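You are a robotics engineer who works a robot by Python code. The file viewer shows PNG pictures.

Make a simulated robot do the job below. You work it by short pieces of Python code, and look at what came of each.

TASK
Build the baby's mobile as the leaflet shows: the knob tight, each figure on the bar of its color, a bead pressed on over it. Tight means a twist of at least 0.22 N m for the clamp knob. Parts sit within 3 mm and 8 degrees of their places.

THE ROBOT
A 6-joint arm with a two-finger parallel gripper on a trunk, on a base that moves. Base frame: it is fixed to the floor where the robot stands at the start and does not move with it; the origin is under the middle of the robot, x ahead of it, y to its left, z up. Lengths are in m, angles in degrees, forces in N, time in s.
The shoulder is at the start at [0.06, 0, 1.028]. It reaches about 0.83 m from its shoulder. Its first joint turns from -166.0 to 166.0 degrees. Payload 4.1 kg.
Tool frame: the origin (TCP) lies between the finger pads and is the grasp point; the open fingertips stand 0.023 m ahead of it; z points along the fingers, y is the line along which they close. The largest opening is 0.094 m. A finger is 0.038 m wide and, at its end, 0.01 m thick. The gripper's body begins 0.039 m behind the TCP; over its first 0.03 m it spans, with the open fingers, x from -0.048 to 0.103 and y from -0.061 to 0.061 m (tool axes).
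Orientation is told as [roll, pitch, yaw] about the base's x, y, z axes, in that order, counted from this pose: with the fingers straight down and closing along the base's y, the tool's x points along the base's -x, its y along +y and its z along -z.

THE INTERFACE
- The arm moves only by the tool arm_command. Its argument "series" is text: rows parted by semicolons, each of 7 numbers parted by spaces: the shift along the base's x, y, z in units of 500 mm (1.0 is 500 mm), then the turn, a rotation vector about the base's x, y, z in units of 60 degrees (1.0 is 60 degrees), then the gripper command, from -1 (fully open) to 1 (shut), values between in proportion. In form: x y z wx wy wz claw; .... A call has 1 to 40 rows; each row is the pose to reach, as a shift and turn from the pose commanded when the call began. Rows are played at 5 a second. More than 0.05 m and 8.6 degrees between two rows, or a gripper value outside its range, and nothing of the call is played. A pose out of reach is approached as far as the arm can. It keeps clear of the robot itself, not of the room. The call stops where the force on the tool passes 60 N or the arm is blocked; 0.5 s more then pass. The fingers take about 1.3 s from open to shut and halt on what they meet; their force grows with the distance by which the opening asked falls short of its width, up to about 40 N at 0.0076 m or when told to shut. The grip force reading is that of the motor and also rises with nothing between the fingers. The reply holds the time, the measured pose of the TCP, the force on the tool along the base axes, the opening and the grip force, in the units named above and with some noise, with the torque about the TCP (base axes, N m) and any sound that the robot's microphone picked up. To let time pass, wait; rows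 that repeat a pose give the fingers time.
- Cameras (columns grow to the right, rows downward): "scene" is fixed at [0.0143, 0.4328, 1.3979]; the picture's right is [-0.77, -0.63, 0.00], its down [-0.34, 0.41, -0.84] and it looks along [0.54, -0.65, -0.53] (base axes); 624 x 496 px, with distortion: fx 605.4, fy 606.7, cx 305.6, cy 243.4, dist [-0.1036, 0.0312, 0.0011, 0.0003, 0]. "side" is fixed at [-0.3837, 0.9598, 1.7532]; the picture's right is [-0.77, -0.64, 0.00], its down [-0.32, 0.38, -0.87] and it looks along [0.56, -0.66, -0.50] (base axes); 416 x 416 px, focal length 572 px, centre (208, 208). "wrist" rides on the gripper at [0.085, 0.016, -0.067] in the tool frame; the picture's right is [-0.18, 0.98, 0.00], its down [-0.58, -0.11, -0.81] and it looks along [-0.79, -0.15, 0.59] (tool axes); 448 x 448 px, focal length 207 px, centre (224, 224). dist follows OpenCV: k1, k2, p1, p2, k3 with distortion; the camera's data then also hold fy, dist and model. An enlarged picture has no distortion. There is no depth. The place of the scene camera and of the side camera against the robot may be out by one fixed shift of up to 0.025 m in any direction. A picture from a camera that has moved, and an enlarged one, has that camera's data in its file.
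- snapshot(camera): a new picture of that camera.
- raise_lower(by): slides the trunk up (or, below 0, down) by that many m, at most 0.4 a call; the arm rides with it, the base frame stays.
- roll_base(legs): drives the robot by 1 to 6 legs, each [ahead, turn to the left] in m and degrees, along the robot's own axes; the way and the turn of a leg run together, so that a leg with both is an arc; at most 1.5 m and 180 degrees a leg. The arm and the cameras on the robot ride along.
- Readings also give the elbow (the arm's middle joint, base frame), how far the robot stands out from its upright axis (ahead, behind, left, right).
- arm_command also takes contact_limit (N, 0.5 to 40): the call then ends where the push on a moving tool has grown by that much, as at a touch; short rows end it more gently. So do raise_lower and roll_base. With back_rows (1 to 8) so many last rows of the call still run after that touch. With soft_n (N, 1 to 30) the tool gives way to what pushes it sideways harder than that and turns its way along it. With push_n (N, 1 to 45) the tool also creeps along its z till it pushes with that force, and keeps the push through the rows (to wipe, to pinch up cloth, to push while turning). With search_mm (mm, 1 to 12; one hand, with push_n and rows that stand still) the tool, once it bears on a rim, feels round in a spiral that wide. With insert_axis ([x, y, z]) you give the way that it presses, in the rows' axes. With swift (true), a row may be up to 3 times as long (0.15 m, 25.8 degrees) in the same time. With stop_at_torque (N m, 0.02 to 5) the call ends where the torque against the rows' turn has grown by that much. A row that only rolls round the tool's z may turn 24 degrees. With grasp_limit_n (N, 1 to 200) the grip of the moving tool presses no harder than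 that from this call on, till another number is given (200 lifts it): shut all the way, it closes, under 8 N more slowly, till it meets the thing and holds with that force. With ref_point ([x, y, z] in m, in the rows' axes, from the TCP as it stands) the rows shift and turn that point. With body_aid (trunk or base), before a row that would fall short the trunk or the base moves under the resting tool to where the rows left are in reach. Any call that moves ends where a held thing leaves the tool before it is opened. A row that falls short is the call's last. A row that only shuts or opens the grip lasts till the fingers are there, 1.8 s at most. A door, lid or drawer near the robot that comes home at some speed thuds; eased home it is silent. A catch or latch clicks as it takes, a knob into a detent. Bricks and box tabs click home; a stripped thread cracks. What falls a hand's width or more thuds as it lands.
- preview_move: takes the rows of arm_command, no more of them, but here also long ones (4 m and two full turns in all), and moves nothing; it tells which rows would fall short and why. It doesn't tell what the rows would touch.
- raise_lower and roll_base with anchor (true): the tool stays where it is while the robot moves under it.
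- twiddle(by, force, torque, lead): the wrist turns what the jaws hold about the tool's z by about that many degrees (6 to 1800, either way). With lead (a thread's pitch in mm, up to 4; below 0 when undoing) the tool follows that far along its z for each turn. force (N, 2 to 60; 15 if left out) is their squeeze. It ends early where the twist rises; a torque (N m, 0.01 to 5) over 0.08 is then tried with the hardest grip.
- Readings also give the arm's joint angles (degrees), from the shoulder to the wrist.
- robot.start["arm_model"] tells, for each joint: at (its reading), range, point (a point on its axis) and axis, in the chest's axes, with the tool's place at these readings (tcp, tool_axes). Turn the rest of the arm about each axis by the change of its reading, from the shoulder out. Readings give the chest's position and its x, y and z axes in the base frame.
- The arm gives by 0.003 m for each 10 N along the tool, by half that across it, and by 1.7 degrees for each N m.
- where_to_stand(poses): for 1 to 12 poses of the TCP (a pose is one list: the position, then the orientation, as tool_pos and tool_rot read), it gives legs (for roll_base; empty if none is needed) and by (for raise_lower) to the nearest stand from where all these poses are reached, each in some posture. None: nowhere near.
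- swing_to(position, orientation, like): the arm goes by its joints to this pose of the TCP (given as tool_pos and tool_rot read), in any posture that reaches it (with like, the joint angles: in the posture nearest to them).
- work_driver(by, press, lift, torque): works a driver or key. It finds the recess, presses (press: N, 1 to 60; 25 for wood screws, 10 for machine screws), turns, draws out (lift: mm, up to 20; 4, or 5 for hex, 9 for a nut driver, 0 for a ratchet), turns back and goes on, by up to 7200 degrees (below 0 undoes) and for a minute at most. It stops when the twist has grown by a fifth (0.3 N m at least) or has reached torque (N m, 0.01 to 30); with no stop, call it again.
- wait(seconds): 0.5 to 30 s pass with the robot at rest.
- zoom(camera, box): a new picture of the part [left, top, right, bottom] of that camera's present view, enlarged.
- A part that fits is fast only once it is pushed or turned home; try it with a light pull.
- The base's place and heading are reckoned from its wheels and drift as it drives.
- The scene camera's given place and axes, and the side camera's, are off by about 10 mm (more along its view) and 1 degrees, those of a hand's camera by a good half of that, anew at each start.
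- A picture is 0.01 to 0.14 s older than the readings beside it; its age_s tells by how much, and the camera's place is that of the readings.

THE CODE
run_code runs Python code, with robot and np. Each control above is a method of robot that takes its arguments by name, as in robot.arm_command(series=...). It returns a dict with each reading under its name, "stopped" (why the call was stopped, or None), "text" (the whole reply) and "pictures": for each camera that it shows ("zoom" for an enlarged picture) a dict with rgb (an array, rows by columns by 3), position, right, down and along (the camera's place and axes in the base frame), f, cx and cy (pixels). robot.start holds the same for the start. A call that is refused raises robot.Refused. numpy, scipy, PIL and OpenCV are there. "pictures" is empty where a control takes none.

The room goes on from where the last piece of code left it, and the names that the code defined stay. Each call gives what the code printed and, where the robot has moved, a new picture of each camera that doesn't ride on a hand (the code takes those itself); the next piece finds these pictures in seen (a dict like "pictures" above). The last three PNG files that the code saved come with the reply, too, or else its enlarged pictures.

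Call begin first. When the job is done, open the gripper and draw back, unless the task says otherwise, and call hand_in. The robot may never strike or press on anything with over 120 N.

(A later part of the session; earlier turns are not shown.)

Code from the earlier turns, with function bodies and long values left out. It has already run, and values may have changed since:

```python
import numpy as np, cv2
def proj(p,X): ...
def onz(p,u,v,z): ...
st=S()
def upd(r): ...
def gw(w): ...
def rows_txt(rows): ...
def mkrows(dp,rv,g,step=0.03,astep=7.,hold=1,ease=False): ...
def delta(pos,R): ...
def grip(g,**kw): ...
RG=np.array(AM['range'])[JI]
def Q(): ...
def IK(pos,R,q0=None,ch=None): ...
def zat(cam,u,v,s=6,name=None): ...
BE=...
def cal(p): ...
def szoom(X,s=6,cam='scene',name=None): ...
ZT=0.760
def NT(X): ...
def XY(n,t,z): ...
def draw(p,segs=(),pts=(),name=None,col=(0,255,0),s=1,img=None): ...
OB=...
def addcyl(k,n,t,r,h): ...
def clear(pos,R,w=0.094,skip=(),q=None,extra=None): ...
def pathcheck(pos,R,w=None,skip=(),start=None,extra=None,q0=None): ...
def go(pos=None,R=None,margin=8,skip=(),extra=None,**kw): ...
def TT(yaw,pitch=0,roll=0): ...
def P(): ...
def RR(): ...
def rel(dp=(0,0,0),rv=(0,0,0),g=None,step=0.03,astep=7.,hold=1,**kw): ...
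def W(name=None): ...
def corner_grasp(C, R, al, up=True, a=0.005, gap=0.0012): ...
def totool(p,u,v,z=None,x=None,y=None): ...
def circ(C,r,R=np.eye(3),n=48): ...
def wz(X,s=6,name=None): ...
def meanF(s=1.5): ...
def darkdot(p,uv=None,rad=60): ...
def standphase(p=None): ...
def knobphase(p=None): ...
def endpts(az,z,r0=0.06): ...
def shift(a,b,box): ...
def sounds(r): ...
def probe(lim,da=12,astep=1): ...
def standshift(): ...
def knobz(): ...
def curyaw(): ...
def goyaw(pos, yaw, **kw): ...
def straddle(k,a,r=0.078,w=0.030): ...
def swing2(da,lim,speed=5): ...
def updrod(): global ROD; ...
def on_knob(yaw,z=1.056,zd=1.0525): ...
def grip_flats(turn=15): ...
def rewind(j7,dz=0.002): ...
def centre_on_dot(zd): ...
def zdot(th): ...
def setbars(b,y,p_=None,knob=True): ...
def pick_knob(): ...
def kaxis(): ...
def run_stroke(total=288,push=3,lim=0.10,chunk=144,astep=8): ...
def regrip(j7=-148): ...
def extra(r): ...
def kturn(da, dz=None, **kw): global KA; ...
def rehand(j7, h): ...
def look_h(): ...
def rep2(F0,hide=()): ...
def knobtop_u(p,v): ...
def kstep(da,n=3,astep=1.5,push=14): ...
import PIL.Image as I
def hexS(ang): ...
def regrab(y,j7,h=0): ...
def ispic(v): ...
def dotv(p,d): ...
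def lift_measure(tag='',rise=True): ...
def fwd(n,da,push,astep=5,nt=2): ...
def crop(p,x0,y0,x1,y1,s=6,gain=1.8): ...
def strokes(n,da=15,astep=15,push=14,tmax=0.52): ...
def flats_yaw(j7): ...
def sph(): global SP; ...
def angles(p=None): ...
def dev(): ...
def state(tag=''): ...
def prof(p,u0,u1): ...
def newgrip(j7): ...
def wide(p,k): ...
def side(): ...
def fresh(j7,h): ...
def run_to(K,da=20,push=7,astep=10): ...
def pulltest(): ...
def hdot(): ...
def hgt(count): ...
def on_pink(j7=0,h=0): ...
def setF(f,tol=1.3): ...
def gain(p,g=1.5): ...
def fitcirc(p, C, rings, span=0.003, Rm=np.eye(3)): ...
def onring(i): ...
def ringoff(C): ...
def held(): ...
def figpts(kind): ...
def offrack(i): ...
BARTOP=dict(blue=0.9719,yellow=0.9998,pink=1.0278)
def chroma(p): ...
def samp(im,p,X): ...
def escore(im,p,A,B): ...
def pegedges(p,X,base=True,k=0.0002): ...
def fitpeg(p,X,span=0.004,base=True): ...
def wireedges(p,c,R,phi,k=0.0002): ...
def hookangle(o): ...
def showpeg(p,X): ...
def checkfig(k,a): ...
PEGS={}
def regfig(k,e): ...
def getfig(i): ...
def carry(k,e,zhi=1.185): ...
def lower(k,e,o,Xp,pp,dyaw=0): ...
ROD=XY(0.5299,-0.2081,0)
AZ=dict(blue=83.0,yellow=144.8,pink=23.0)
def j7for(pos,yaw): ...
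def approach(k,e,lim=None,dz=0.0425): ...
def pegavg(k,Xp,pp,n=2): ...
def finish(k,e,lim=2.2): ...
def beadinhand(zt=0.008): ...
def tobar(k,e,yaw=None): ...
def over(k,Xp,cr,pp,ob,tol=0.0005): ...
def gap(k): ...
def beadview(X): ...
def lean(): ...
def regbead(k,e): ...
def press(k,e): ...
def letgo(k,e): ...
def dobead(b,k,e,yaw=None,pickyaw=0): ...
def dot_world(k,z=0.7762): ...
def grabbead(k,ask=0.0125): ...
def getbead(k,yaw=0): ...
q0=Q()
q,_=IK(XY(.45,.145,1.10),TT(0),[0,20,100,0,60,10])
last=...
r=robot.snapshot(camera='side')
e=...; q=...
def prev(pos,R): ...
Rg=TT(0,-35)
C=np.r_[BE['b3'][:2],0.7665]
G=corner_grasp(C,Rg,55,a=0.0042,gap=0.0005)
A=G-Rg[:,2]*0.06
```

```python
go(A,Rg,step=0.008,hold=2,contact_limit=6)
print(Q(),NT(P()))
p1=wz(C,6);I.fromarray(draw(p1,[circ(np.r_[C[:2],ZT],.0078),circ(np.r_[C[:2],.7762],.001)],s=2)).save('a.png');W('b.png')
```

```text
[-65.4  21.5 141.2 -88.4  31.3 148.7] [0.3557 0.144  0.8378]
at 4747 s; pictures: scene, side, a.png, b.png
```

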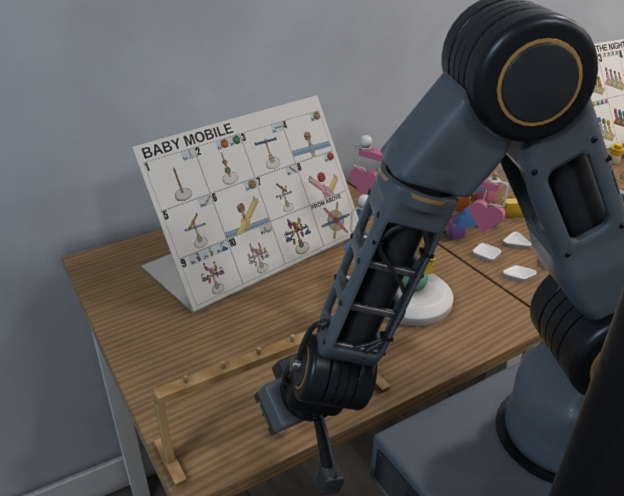

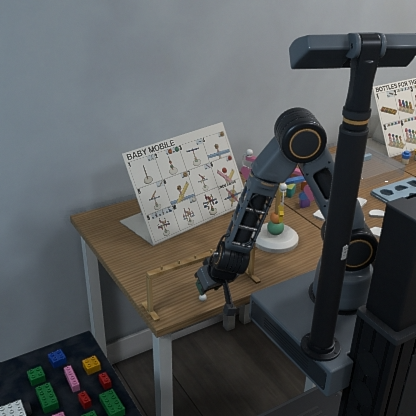

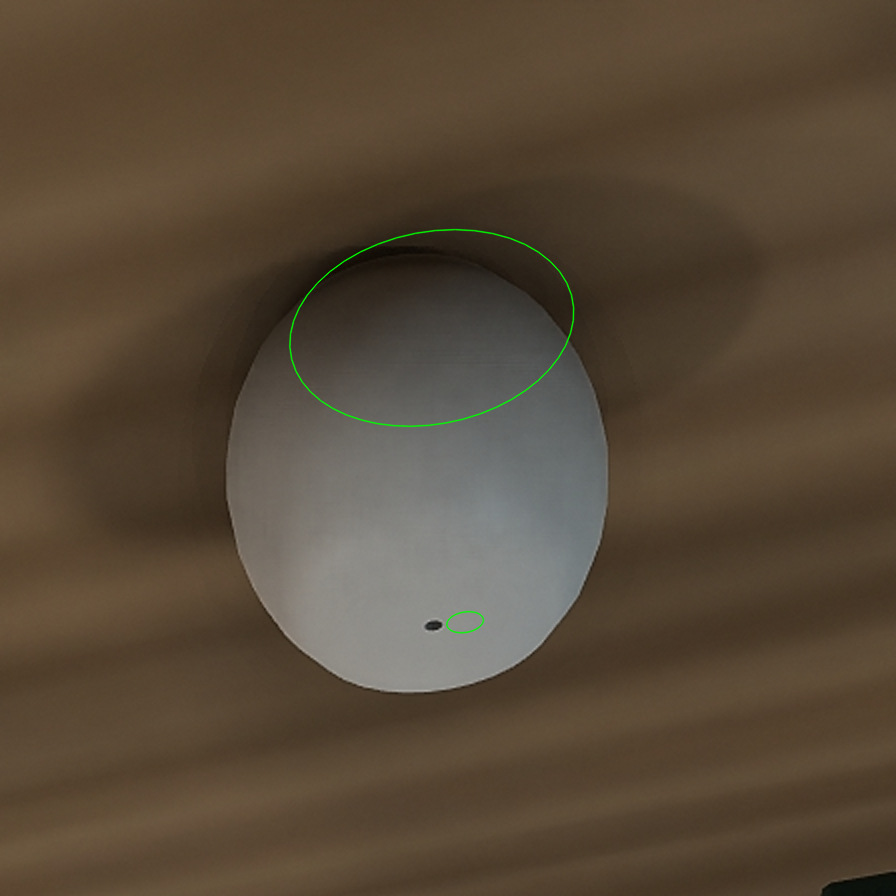

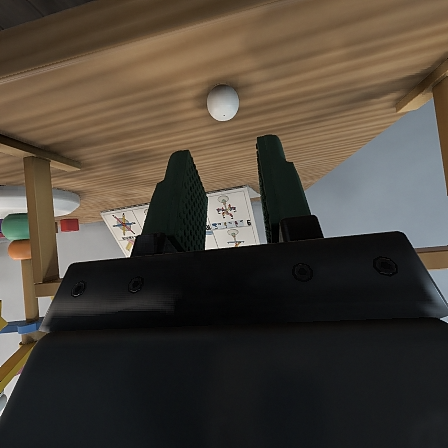

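```python
X1,pa=dot_world('b3');print(NT(X1));BE['b3']=X1;C=np.r_[X1[:2],0.7665]
G=corner_grasp(C,Rg,55,a=0.0042,gap=0.0005)
go(G-Rg[:,2]*0.03,Rg,step=0.004,hold=2,contact_limit=4,margin=3,skip=['b3'])
X2,pb=dot_world('b3');print(NT(X2),NT(P()),Q())
I.fromarray(draw(pb,[circ(np.r_[X2[:2],ZT],.0065),circ(np.r_[X2[:2],.7762],.001),circ(np.r_[X2[:2],.7675],.01)],s=2)).save('a.png');W('b.png')
```

```text
[0.3882 0.1435 0.7762]
[0.3904 0.1433 0.7762] [0.3724 0.1436 0.8163] [-62.5  26.7 139.4 -97.5  30.5 155.5]
at 4749 s; pictures: scene, side, a.png, b.png
```

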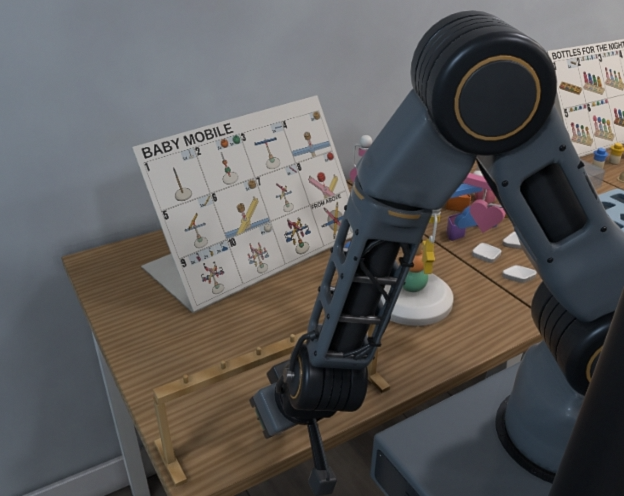

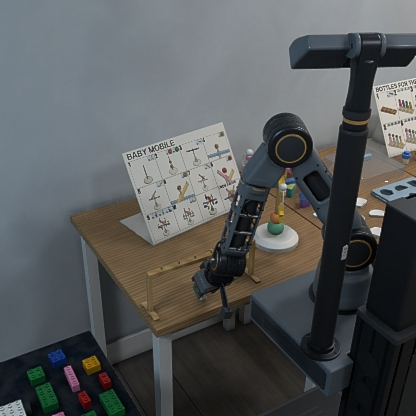

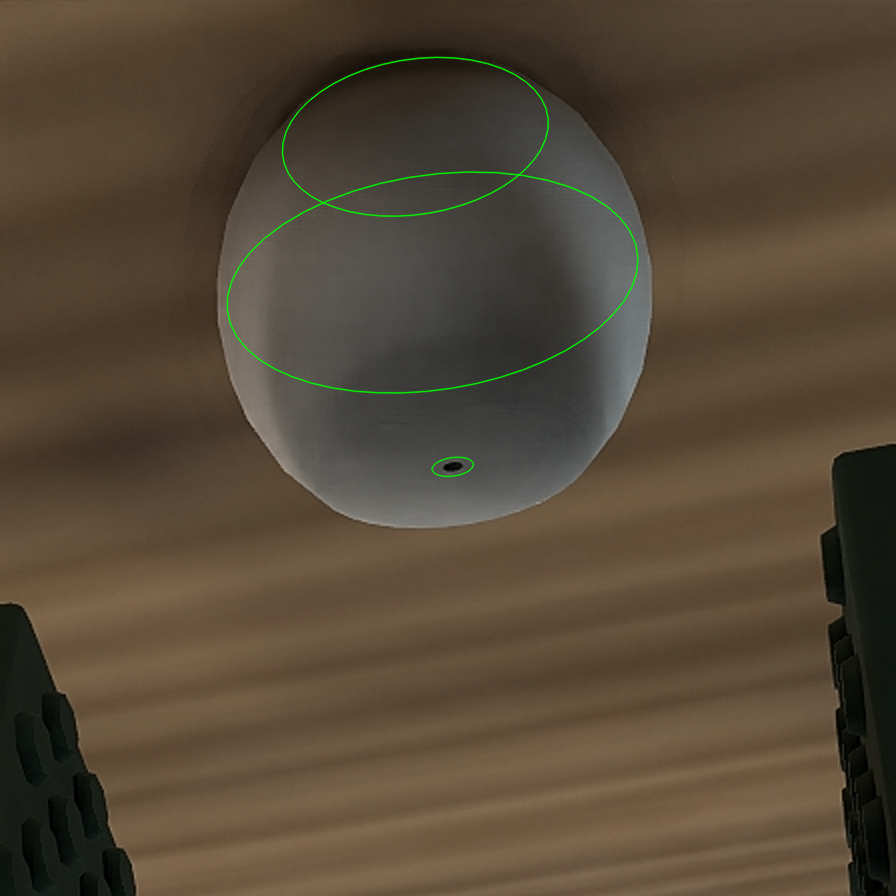

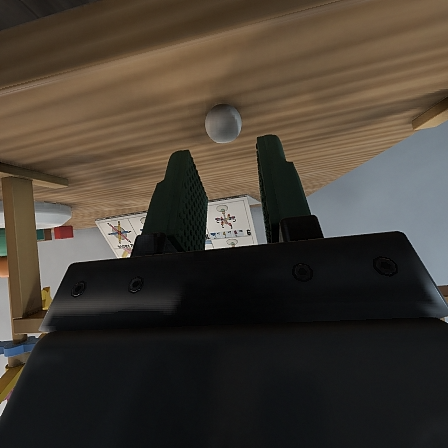

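```python
C=XY(.3883,.1434,.768);G=corner_grasp(C,Rg,55,a=0.0055,gap=0.0004);print(NT(G),Rg.T@(C-G)*1000)
go(G+[0,0,.005],Rg,step=0.003,hold=2,contact_limit=3,margin=3,skip=['b3']);print(NT(P()),Q())
r=rel([0,0,-0.008],step=0.001,contact_limit=2.5);print(r['stopped'],NT(P()),meanF(.5))
p=wz(C,4);I.fromarray(gain(p,1.5)).save('a.png')
pb=wz(C+[0,0,.008],6);d=darkdot(pb,proj(pb,C+[0,0,.0082])[0],45);print(totool(pb,d[0],d[1],x=0.0088)*1000)
```

```text
[0.3894 0.1434 0.7901] [13.6046 -0.     17.5   ]
[0.3896 0.1448 0.7934] [ -59.8   32.3  136.9 -105.8   31.2  162.1]
stopped in row 7: the force on the tool changed by as much as was asked; the commanded pose now lies on the row's line, as far along as the tool got [0.3882 0.144  0.7896] [ 0.0524 -0.0886  0.69  ]
[ 8.8    -0.154  10.0064]
at 4754 s; pictures: scene, side, a.png
```

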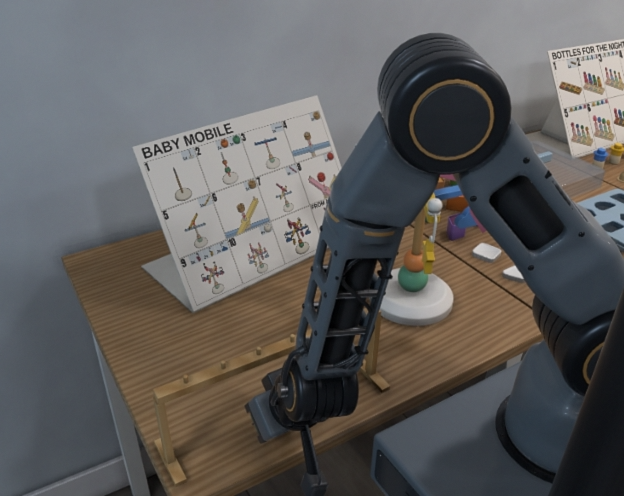

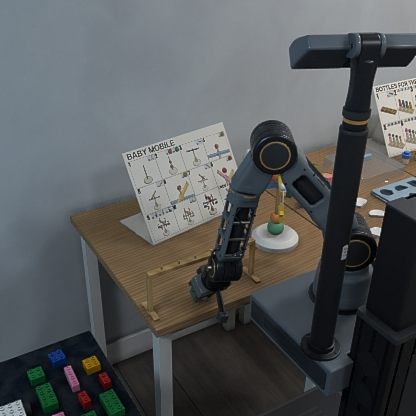

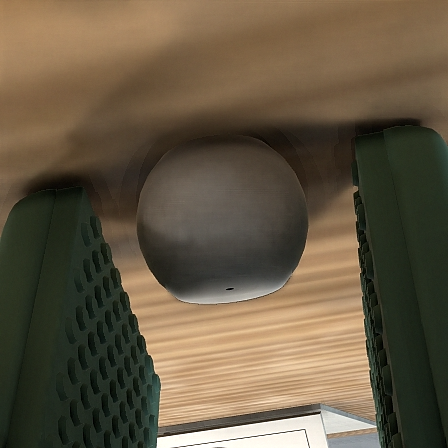

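```python
rel([0,0,0.0003],hold=1);grip(gw(0.023));r=grip(gw(0.0135));print(r['width'],r['grip_force'],meanF(0.5))
im1=gain(wz(C,4),1.6)
r=rel([0,0,0.004],step=0.001,hold=2);print(r['width'],r['grip_force'],NT(P()))
im2=gain(wz(C+[0,0,.004],4),1.6);I.fromarray(np.hstack([im1,im2])).save('a.png')
```

```text
0.0195 28.0 [-0.1675 -0.0946  0.11  ]
0.0195 27.9 [0.3889 0.1435 0.7932]
at 4759 s; pictures: scene, side, a.png
```

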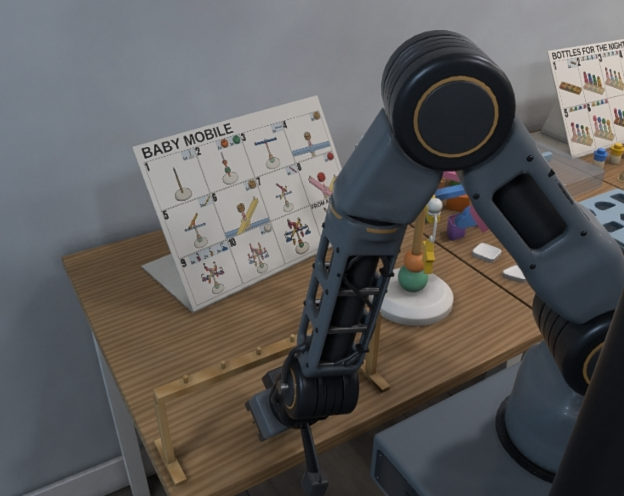

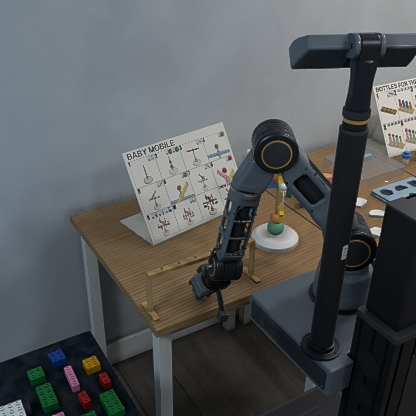

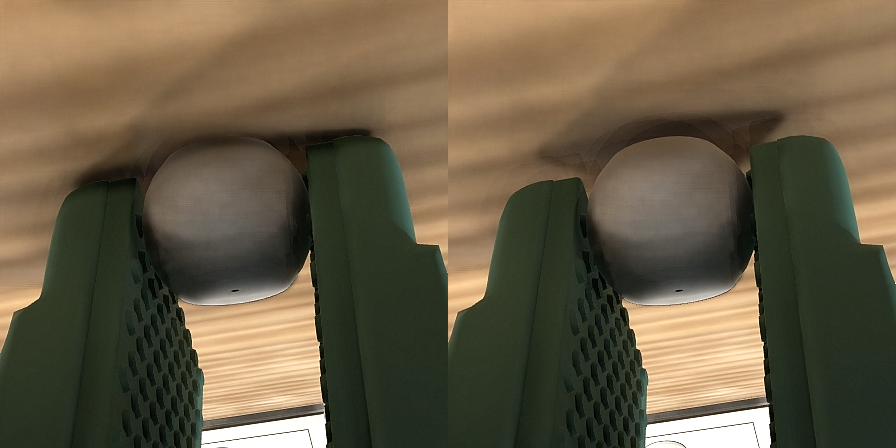

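```python
def dott():
    w=cal(W());X=w['T']+w['R']@[0.0088,0,0.010];p=cal(zat('wrist',*proj(w,X)[0],6));d=darkdot(p,proj(p,p['T']+p['R']@[0.0088,0,0.010])[0],40)
    return (totool(p,d[0],d[1],x=0.0088)*1000).round(2)
print(dott());upd(robot.wait(seconds=4));print(dott(),st.r['width'])
OB.pop('b3',None)
go(A,Rg,step=0.005,hold=1,margin=2.5,contact_limit=5);print(dott(),st.r['width'])
go(XY(.345,.145,.94),Rg,step=0.01,hold=1);print(dott(),st.r['width'],Q())
Rs=TT(-45,-35);Cs=XY(.58,.12,.768);Gs=corner_grasp(Cs,Rs,55,a=0.0055,gap=0.0004)
last=(P(),RR());q=Q()
for pos,R in [(XY(.40,.145,.97),TT(-10,-35)),(XY(.58,.12,.95),Rs),(Gs+[0,0,.01],Rs)]:
    c,e,q=pathcheck(pos,R,start=last,q0=q);last=(pos,R);print(NT(pos),c,e,q.round(0))
```

```text
[ 8.8  -0.02  9.7 ]
[ 8.8  -0.03  9.7 ] 0.0195
[ 8.8  -0.02  9.68] 0.0195
[ 8.8  -0.02  9.64] 0.0195 [-67.4   0.8 140.9 -57.4  38.4 113.7]
[0.4   0.145 0.97 ] [(40.7, 'rack', 'tip1', 0.8), (157.0, 'table', 'tip-1', 0.2), (197.8, 'yellow0', 'upper', 0.2)] 0.0 [-59.   3. 131. -51.  44. 106.]
[0.58 0.12 0.95] [(39.4, 'rack', 'tip1', 0.07), (153.9, 'blue0', 'rail', 1.0), (154.4, 'leaflet', 'tip1', 1.0)] 0.0 [-39.  30.  96. -43.  57. 109.]
[0.5808 0.1192 0.8001] [(10.4, 'table', 'tip1', 1.0), (53.1, 'rack', 'cam', 0.5), (84.5, 'leaflet', 'tip1', 1.0)] 0.0 [-39.  48.  97. -53.  45. 126.]
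at 4768 s; pictures: scene, side, 7248_zoom.png, 7251_zoom.png, 7254_zoom.png
```

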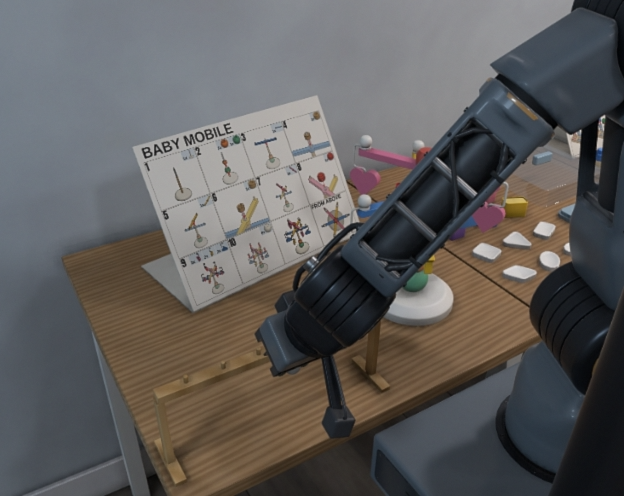

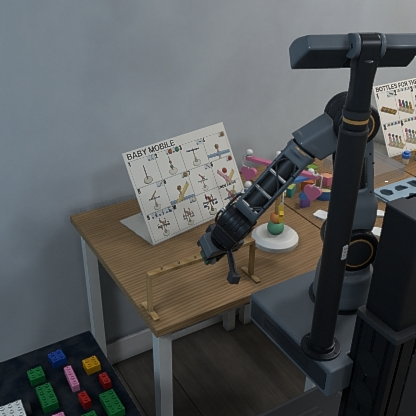

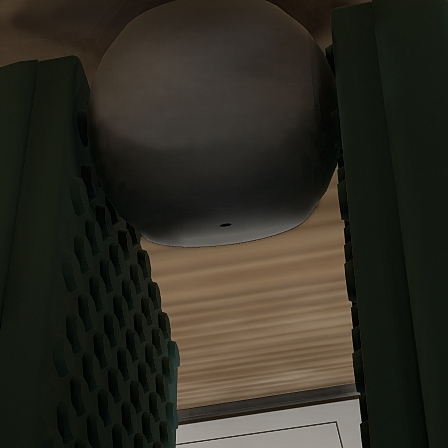

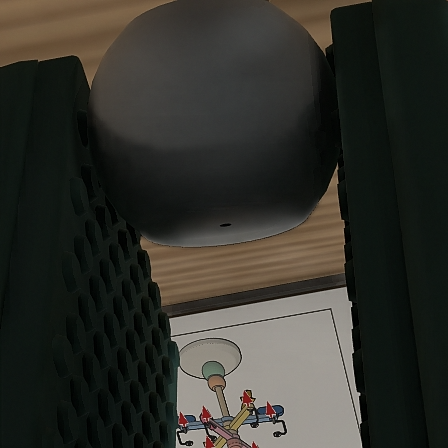

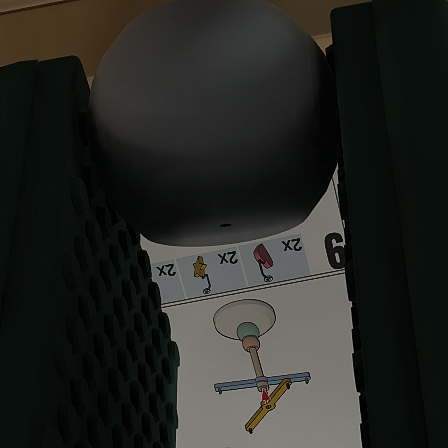

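```python
go(XY(.40,.145,.975),TT(-10,-35),step=0.01,astep=3,hold=0)
go(XY(.58,.12,.955),Rs,step=0.012,astep=3,hold=0)
go(Gs+[0,0,.012],Rs,step=0.01,hold=2,contact_limit=6);print(dott(),st.r['width'],NT(P()),Q())
r=rel([0,0,-0.016],step=0.0015,contact_limit=2.5);print(r['stopped'],NT(P()),meanF(.5),dott())
assert r['stopped']
Xb=P()+RR()@[0.0088,0,0.0097];print(NT(Xb))
I.fromarray(gain(wz(Xb-[0,0,.008],4),1.6)).save('a.png')
```

```text
[8.8  0.02 9.65] 0.0195 [0.582  0.1189 0.8014] [-39.2  47.8  96.5 -53.1  45.4 125.6]
stopped in row 11: the force on the tool changed by as much as was asked; the commanded pose now lies on the row's line, as far along as the tool got [0.582 0.119 0.789] [-0.439 -0.042  0.8  ] [8.8  0.01 9.64]
[0.5802 0.1201 0.7763]
at 4784 s; pictures: scene, side, a.png
```

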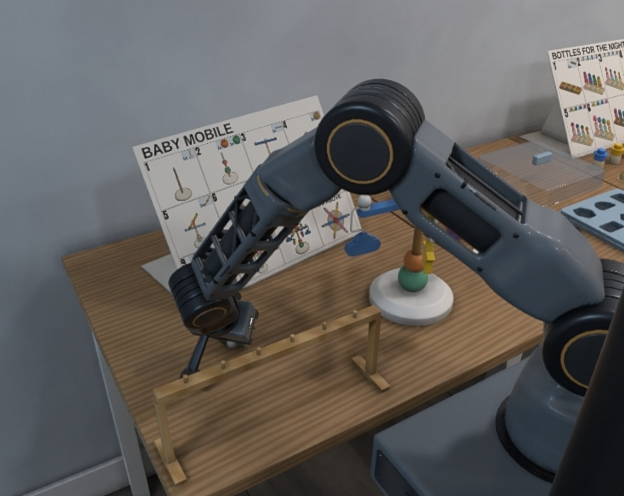

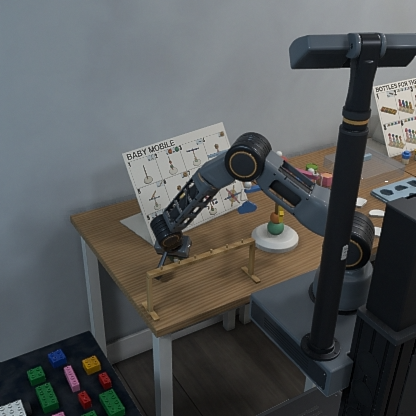

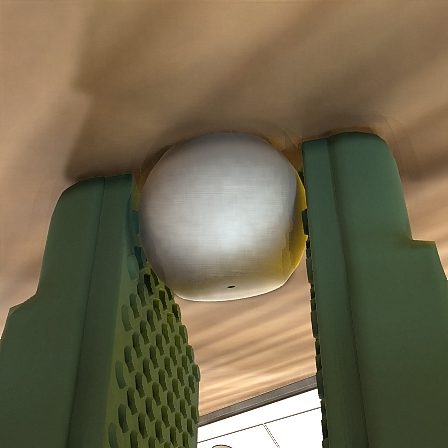

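```python
rel([0,0,0.0004],hold=0);grip(gw(0.021));grip(gw(0.032));BE['b3']=np.r_[Xb[:2],0.7762]
rel([0,0,0.03],step=0.004,hold=0);n,t=NT(Xb)[:2];addcyl('b3',n,t,.01,.0165)
go(XY(n,t,.96),Rs,step=0.015,hold=0)
go(XY(n,t,.96),TT(0),step=0.015,astep=5,hold=0);print(Q())
go(XY(n,t,0.86),TT(0),step=0.02,hold=0,margin=5)
go(np.r_[BE['b3'][:2],ZT+.058],TT(0),step=0.012,hold=2,margin=4)
X,p=dot_world('b3');print(NT(X));I.fromarray(draw(p,[circ(X,.001),circ(X-[0,0,.008],.01)],s=1)).save('a.png')
```

```text
[-27.9  30.4  88.7  -0.3  60.8  27.8]
[0.5822 0.1198 0.7762]
at 4796 s; pictures: scene, side, a.png
```

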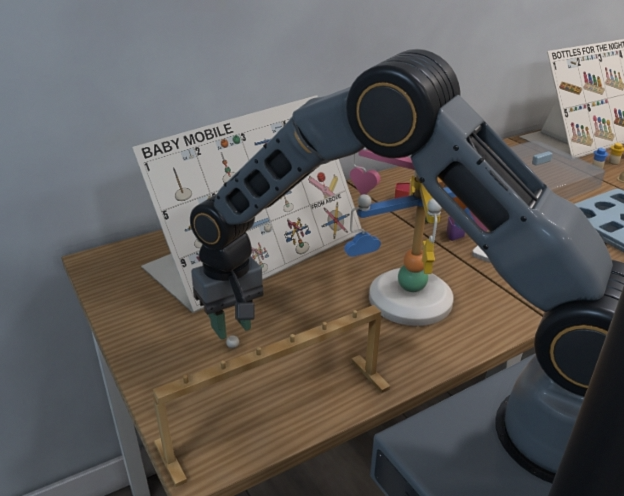

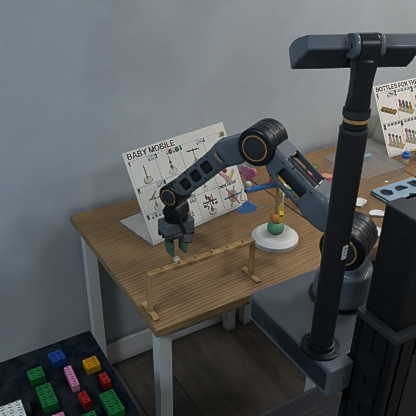

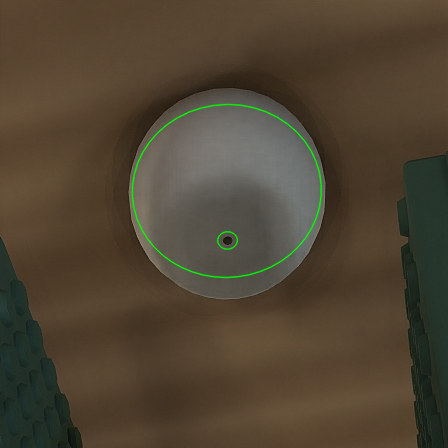

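```python
grabbead('b3')
ob,oy,p=beadinhand(0.0068);print('in hand',ob*1000);assert abs(ob[1])<0.0007 and abs(ob[0])<0.003
Xp,cr,pp,im=tobar('pink',1,None);ob=beadinhand(0.0068)[0];print(ob*1000,NT(Xp),NT(PEGS['pink',1]),Q(),curyaw())
I.fromarray(im).save('a.png')
```

```text
[(51.9, 'rack', 'cam'), (87.4, 'leaflet', 'box')]
off [ 0.7085 -0.4492 14.653 ]
b3 grip 0.0186 31.2 [0.208  0.0757 0.42  ]
in hand [ 1.1239 -0.0635  6.8   ]
peg [ 0.4322 -0.2553  1.0422] 21.0 ring-peg [ 0.1427  0.2905 10.8003] 26.3 tool [28.7671 -1.713  26.1823]
[-4.8736  0.2765  6.8   ] [ 0.4322 -0.2553  1.0422] [ 0.4312 -0.2553  1.0421] [ 21.8  -3.1 113.8   0.1  69.3 -47.1] 25.009412609539403
at 4814 s; pictures: scene, side, a.png
```

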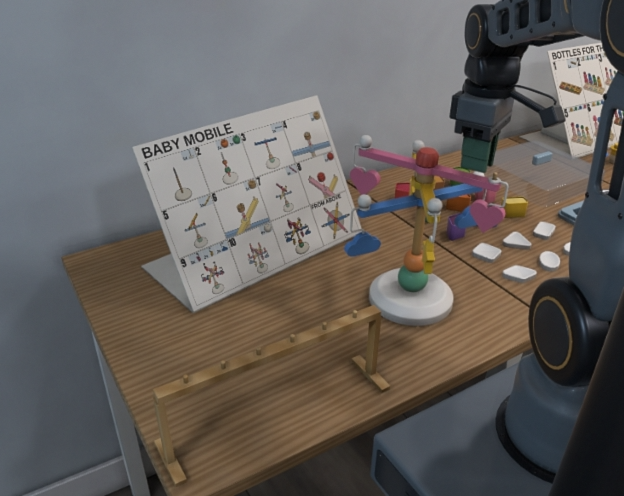

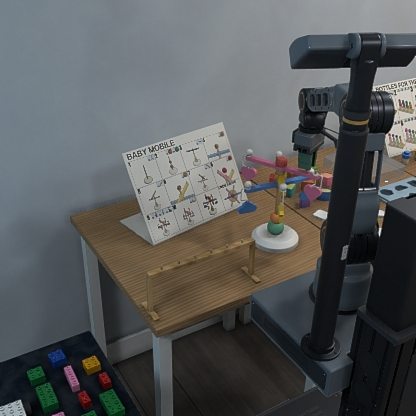

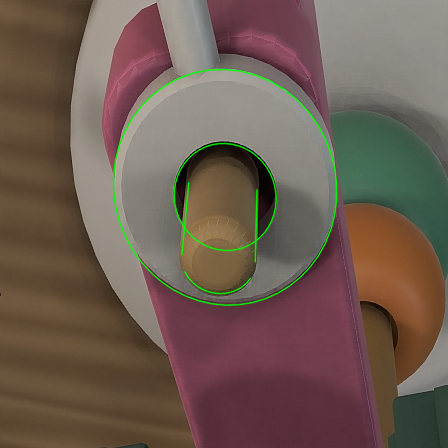

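```python
ob2,oy,p=beadinhand(0.0068);print(ob2*1000,st.r['width'])
Xd=p['T']+p['R']@[0.00112,-0.00006,.0068];Xe=p['T']+p['R']@ob2
q_=dict(p);q_['rgb']=gain(p,2.0)
I.fromarray(draw(q_,[circ(Xd,.001),circ(Xe,.0018)],s=2)).save('a.png')
```

```text
[-4.8794  0.2744  6.8   ] 0.0186
at 4814 s; pictures: a.png
```

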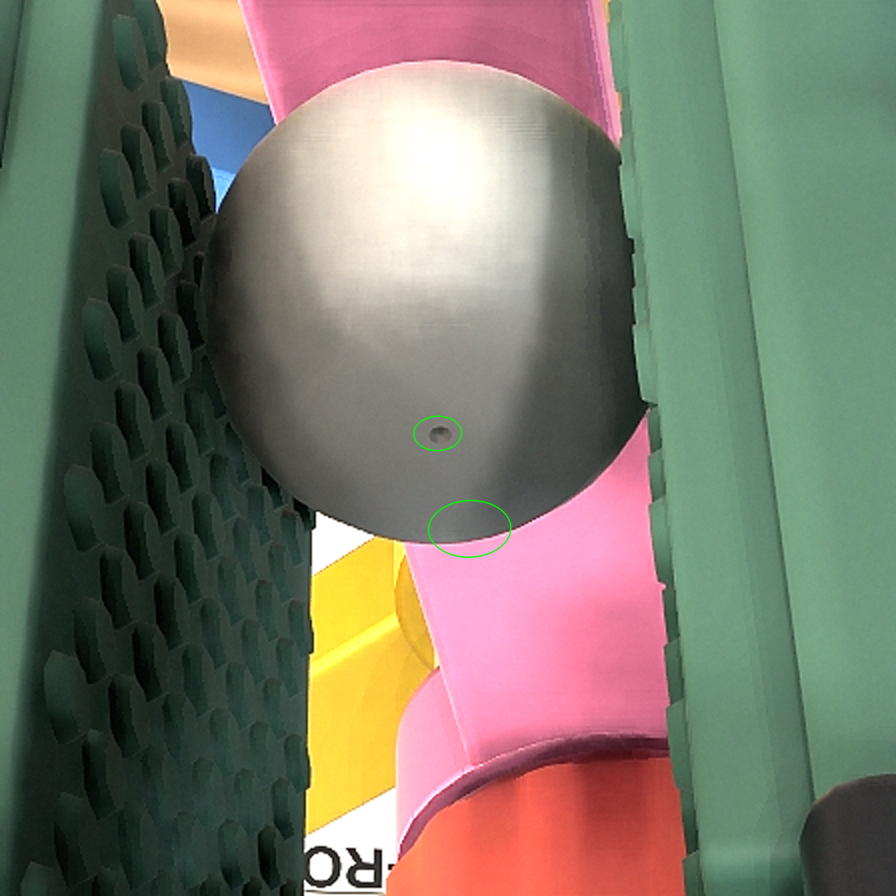

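```python
d=darkdot(p,proj(p,Xd)[0],12);ob=totool(p,d[0],d[1],z=0.0068);print(ob*1000)
im2=over('pink',Xp,cr,pp,ob);I.fromarray(im2).save('a.png');print(meanF(.5),gap('pink'))
```

```text
[1.1972 0.008  6.8   ]
error [1.0018 1.4323] 20.9 z 0.0038
error [-0.0506  0.042 ] 23.2 z 0.0049
[-0.0088 -0.4104 -0.26  ] 15.7
at 4817 s; pictures: scene, side, a.png
```

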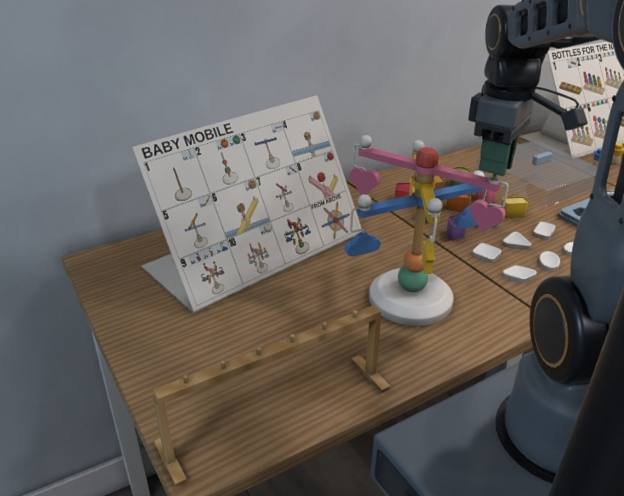

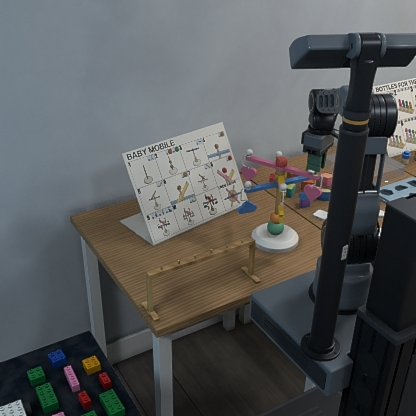

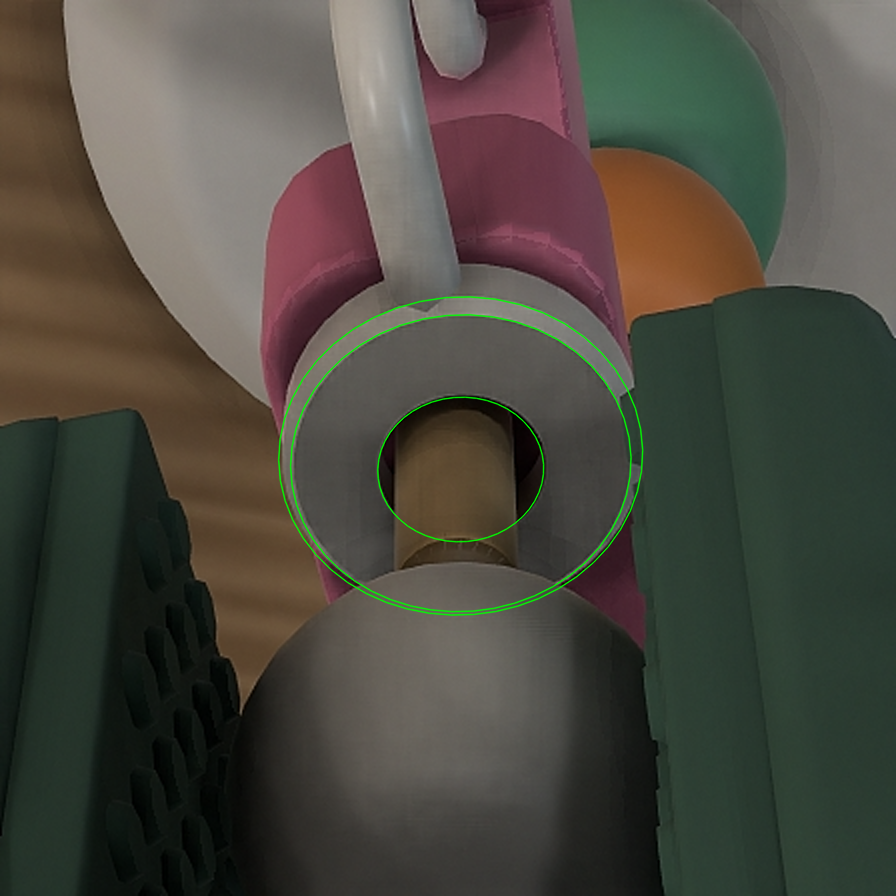

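```python
if press('pink',1): letgo('pink',1)
else: print('NO SNAP');I.fromarray(beadview(PEGS['pink',1]-[0,0,.005])).save('c.png')
```

```text
[(np.float64(7.2), [-0.1, 0.4, 0.5]), (np.float64(5.7), [-0.4, -0.1, 0.0]), (np.float64(4.8), [0.0, -0.1, -0.4]), (np.float64(2.4), [0.1, -0.6, -0.0]), (np.float64(2.1), [-0.5, 0.5, 0.3]), (np.float64(1.4), [-0.3, -0.1, 0.1]), (np.float64(1.4), [0.3, -0.3, -0.4]), (np.float64(1.4), [-0.3, 0.2, -0.2]), (np.float64(0.8), [0.2, 0.1, 0.3]), (np.float64(0.8), [0.2, -0.5, -0.2]), ['heard: snap'], (np.float64(0.8), [-0.8, 0.4, 2.8])]
at 4836 s; pictures: scene, side, c.png
```

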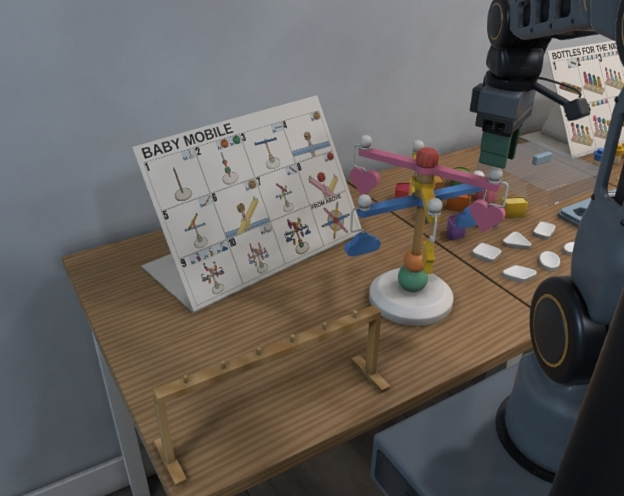

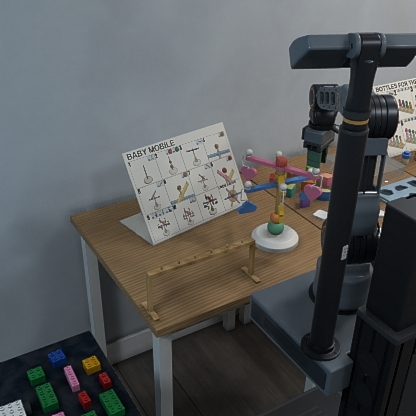

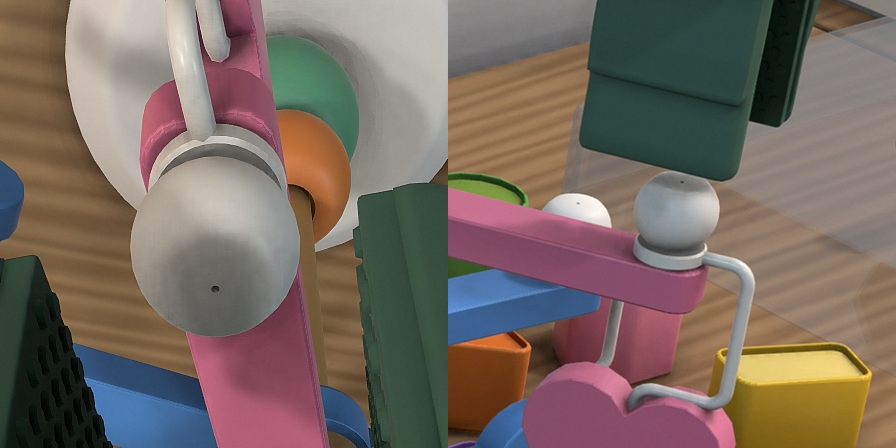

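```python
go(np.r_[P()[:2],1.20],RR(),step=0.015,hold=2,margin=2)
upd(robot.wait(seconds=2))
print(dev(),knobphase(),hdot())
p=szoom(XY(.53,-.205,.94),2.4);I.fromarray(cv2.resize(gain(p,1.3),None,fx=1.6,fy=1.6,interpolation=cv2.INTER_CUBIC)).save('a.png')
r=robot.zoom(camera='scene',box=[125,90,385,310]);I.fromarray(cv2.resize(r['pictures']['zoom']['rgb'],None,fx=2,fy=2,interpolation=cv2.INTER_CUBIC)).save('b.png')
```

```text
[0.24 2.24 0.61] (np.float64(7.1), np.float64(0.0141)) ('h', np.float64(-0.151), 'x', np.float64(0.54), np.float64(-0.093), array([ 7.1916, -2.5785]))
at 4840 s; pictures: scene, side, a.png, b.png
```

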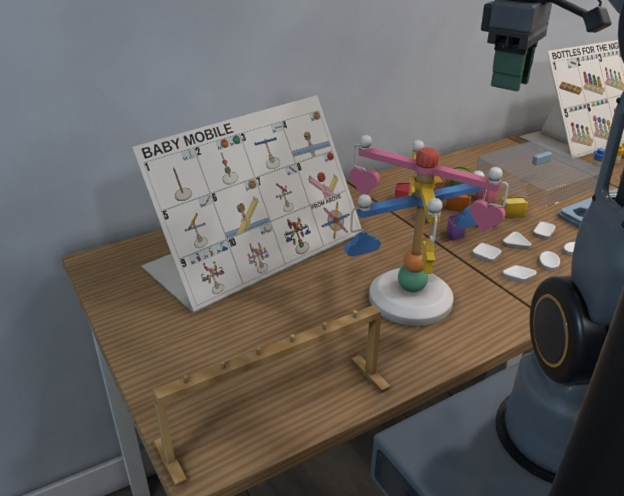

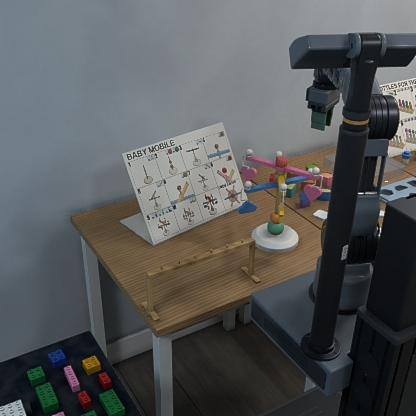

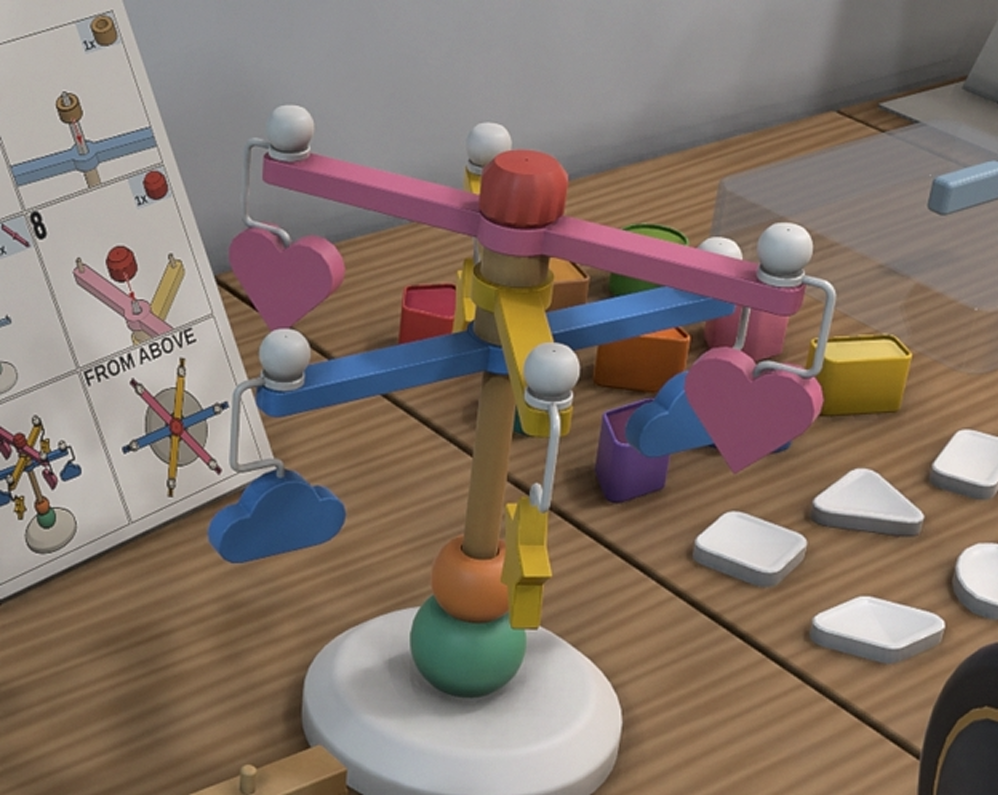

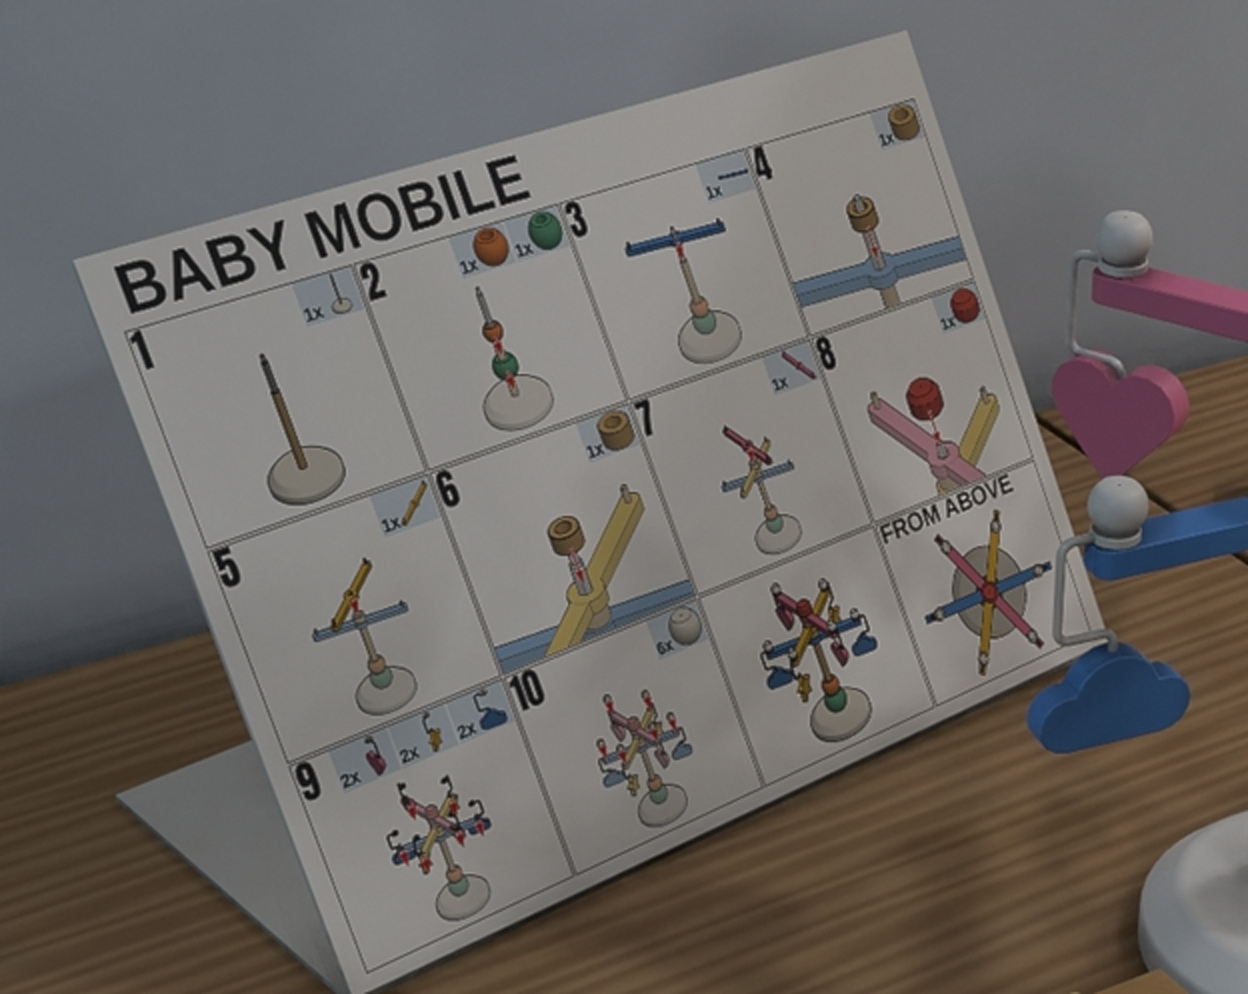

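```python
for i in range(4): print(standphase(),sph(),angles())
for k in PEGS: print(k,NT(PEGS[k]))
print(AZ,NT(ROD))
for k in ['blue','yellow','pink']:
    d=NT(PEGS[k,0]-PEGS[k,1]);print(k,np.degrees(np.arctan2(d[1],d[0])),np.hypot(*d[:2]))
```

```text
(np.float64(84.22), np.float64(0.059)) 84.23 {'blue': 84.5, 'yellow': 146.5, 'pinkA': 25.75, 'pinkB': 24.0}
(np.float64(84.24), np.float64(0.059)) 84.22 {'blue': 84.5, 'yellow': 146.5, 'pinkA': 25.75, 'pinkB': 24.0}
(np.float64(84.25), np.float64(0.059)) 84.22 {'blue': 84.5, 'yellow': 146.5, 'pinkA': 25.75, 'pinkB': 24.0}
(np.float64(84.23), np.float64(0.06)) 84.24 {'blue': 84.5, 'yellow': 146.5, 'pinkA': 25.75, 'pinkB': 24.0}
('blue', 0) [ 0.5432 -0.1006  0.9862]
('blue', 1) [ 0.5172 -0.3167  0.9862]
('yellow', 1) [ 0.6196 -0.2699  1.0141]
('pink', 0) [ 0.6301 -0.1616  1.0421]
('pink', 1) [ 0.4312 -0.2553  1.0421]
('yellow', 0) [ 0.4389 -0.1455  1.0141]
{'blue': 83.0, 'yellow': 145.4, 'pink': 25.1} [ 0.5299 -0.2081  0.    ]
blue 83.15067155885579 0.21766734242292535
yellow 145.45534209344422 0.2194293620206563
pink 25.214583027506993 0.219928986291278
at 4840 s; pictures: 7370_zoom.png, 7371_zoom.png, 7372_zoom.png
```

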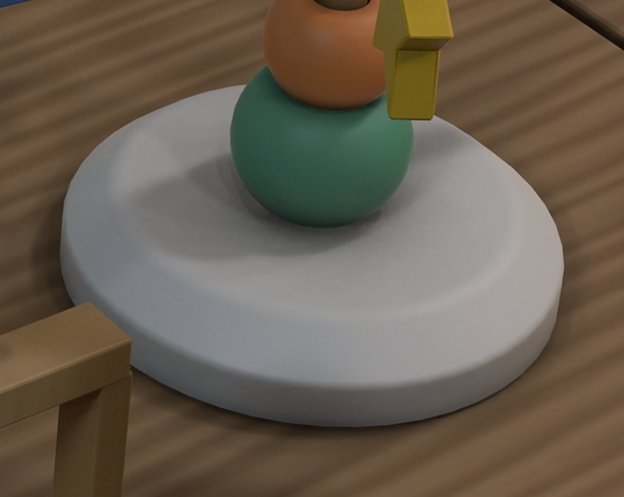

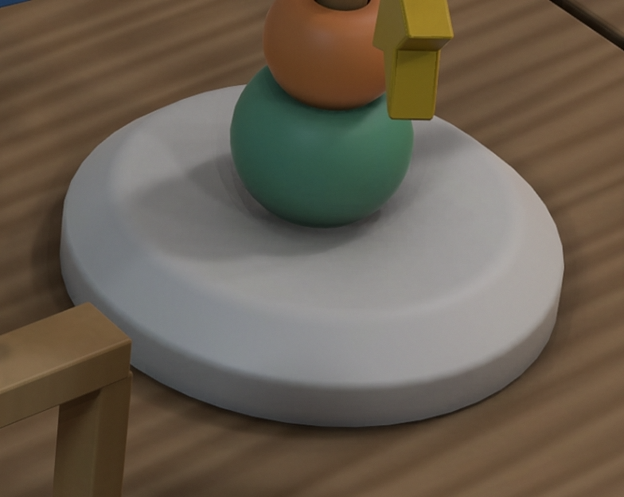

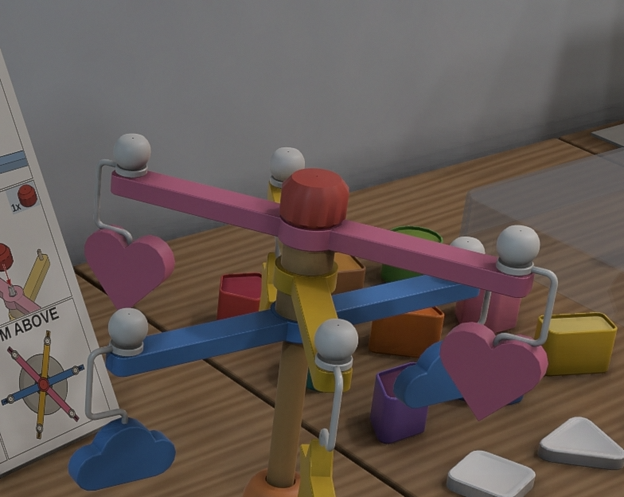

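```python
DS={};ims=[]
def smalldot(p,uv,rad=14,s1=1.0,s2=3.5):
    g=p['rgb'].astype(np.float32).mean(2);lb=cv2.medianBlur(g.astype(np.uint8),9).astype(np.float32);d=cv2.GaussianBlur((lb-g),(0,0),s1)*(lb>90)
    yy,xx=np.mgrid[:g.shape[0],:g.shape[1]];m=d*(np.hypot(xx-uv[0],yy-uv[1])<rad);y,x=np.unravel_index(m.argmax(),m.shape);k=3
    w=np.clip(d[y-k:y+k+1,x-k:x+k+1]-0.3*m[y,x],0,None)
    return np.array([x+.5+(w.sum(0)*np.arange(-k,k+1)).sum()/w.sum(),y+.5+(w.sum(1)*np.arange(-k,k+1)).sum()/w.sum()])
for (k,e) in sorted(PEGS):
    X=np.r_[PEGS[k,e][:2],BARTOP[k]+.0197];p=szoom(X,6);uv=proj(p,X)[0];d=smalldot(p,uv,16);DS[k,e]=onz(p,d[0],d[1],X[2])
    im=p['rgb'].copy();u,v=d.astype(int);c=cv2.resize(im[v-50:v+80,u-60:u+60],None,fx=2,fy=2,interpolation=cv2.INTER_CUBIC);cv2.circle(c,(int((d[0]-u+60)*2),int((d[1]-v+50)*2)),10,(0,255,0),1);ims.append(c)
    print(k,e,NT(DS[k,e]),(d-uv).round(1))
for k in ['blue','yellow','pink']:
    d=NT(DS[k,0]-DS[k,1]);print(k,round(np.degrees(np.arctan2(d[1],d[0])),2),round(np.hypot(*d[:2]),4),NT((DS[k,0]+DS[k,1])/2))
I.fromarray(np.hstack(ims)).save('a.png')
```

```text
blue 0 [ 0.5451 -0.1011  0.9915] [-2.8 -3.4]
blue 1 [ 0.5193 -0.3207  0.9915] [ 5.  -5.7]
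pink 0 [ 0.631  -0.1618  1.0476] [-1.3 -1.2]
pink 1 [ 0.4326 -0.2588  1.0476] [ 5.6 -5.1]
yellow 0 [ 0.4413 -0.1502  1.0191] [ 8.1 -8.6]
yellow 1 [ 0.6237 -0.2721  1.0191] [-3.3 -6.1]
blue 83.3 0.2212 [ 0.5322 -0.2109  0.9915]
yellow 146.25 0.2194 [ 0.5325 -0.2111  1.0191]
pink 26.05 0.2209 [ 0.5318 -0.2103  1.0476]
at 4840 s; pictures: a.png
```

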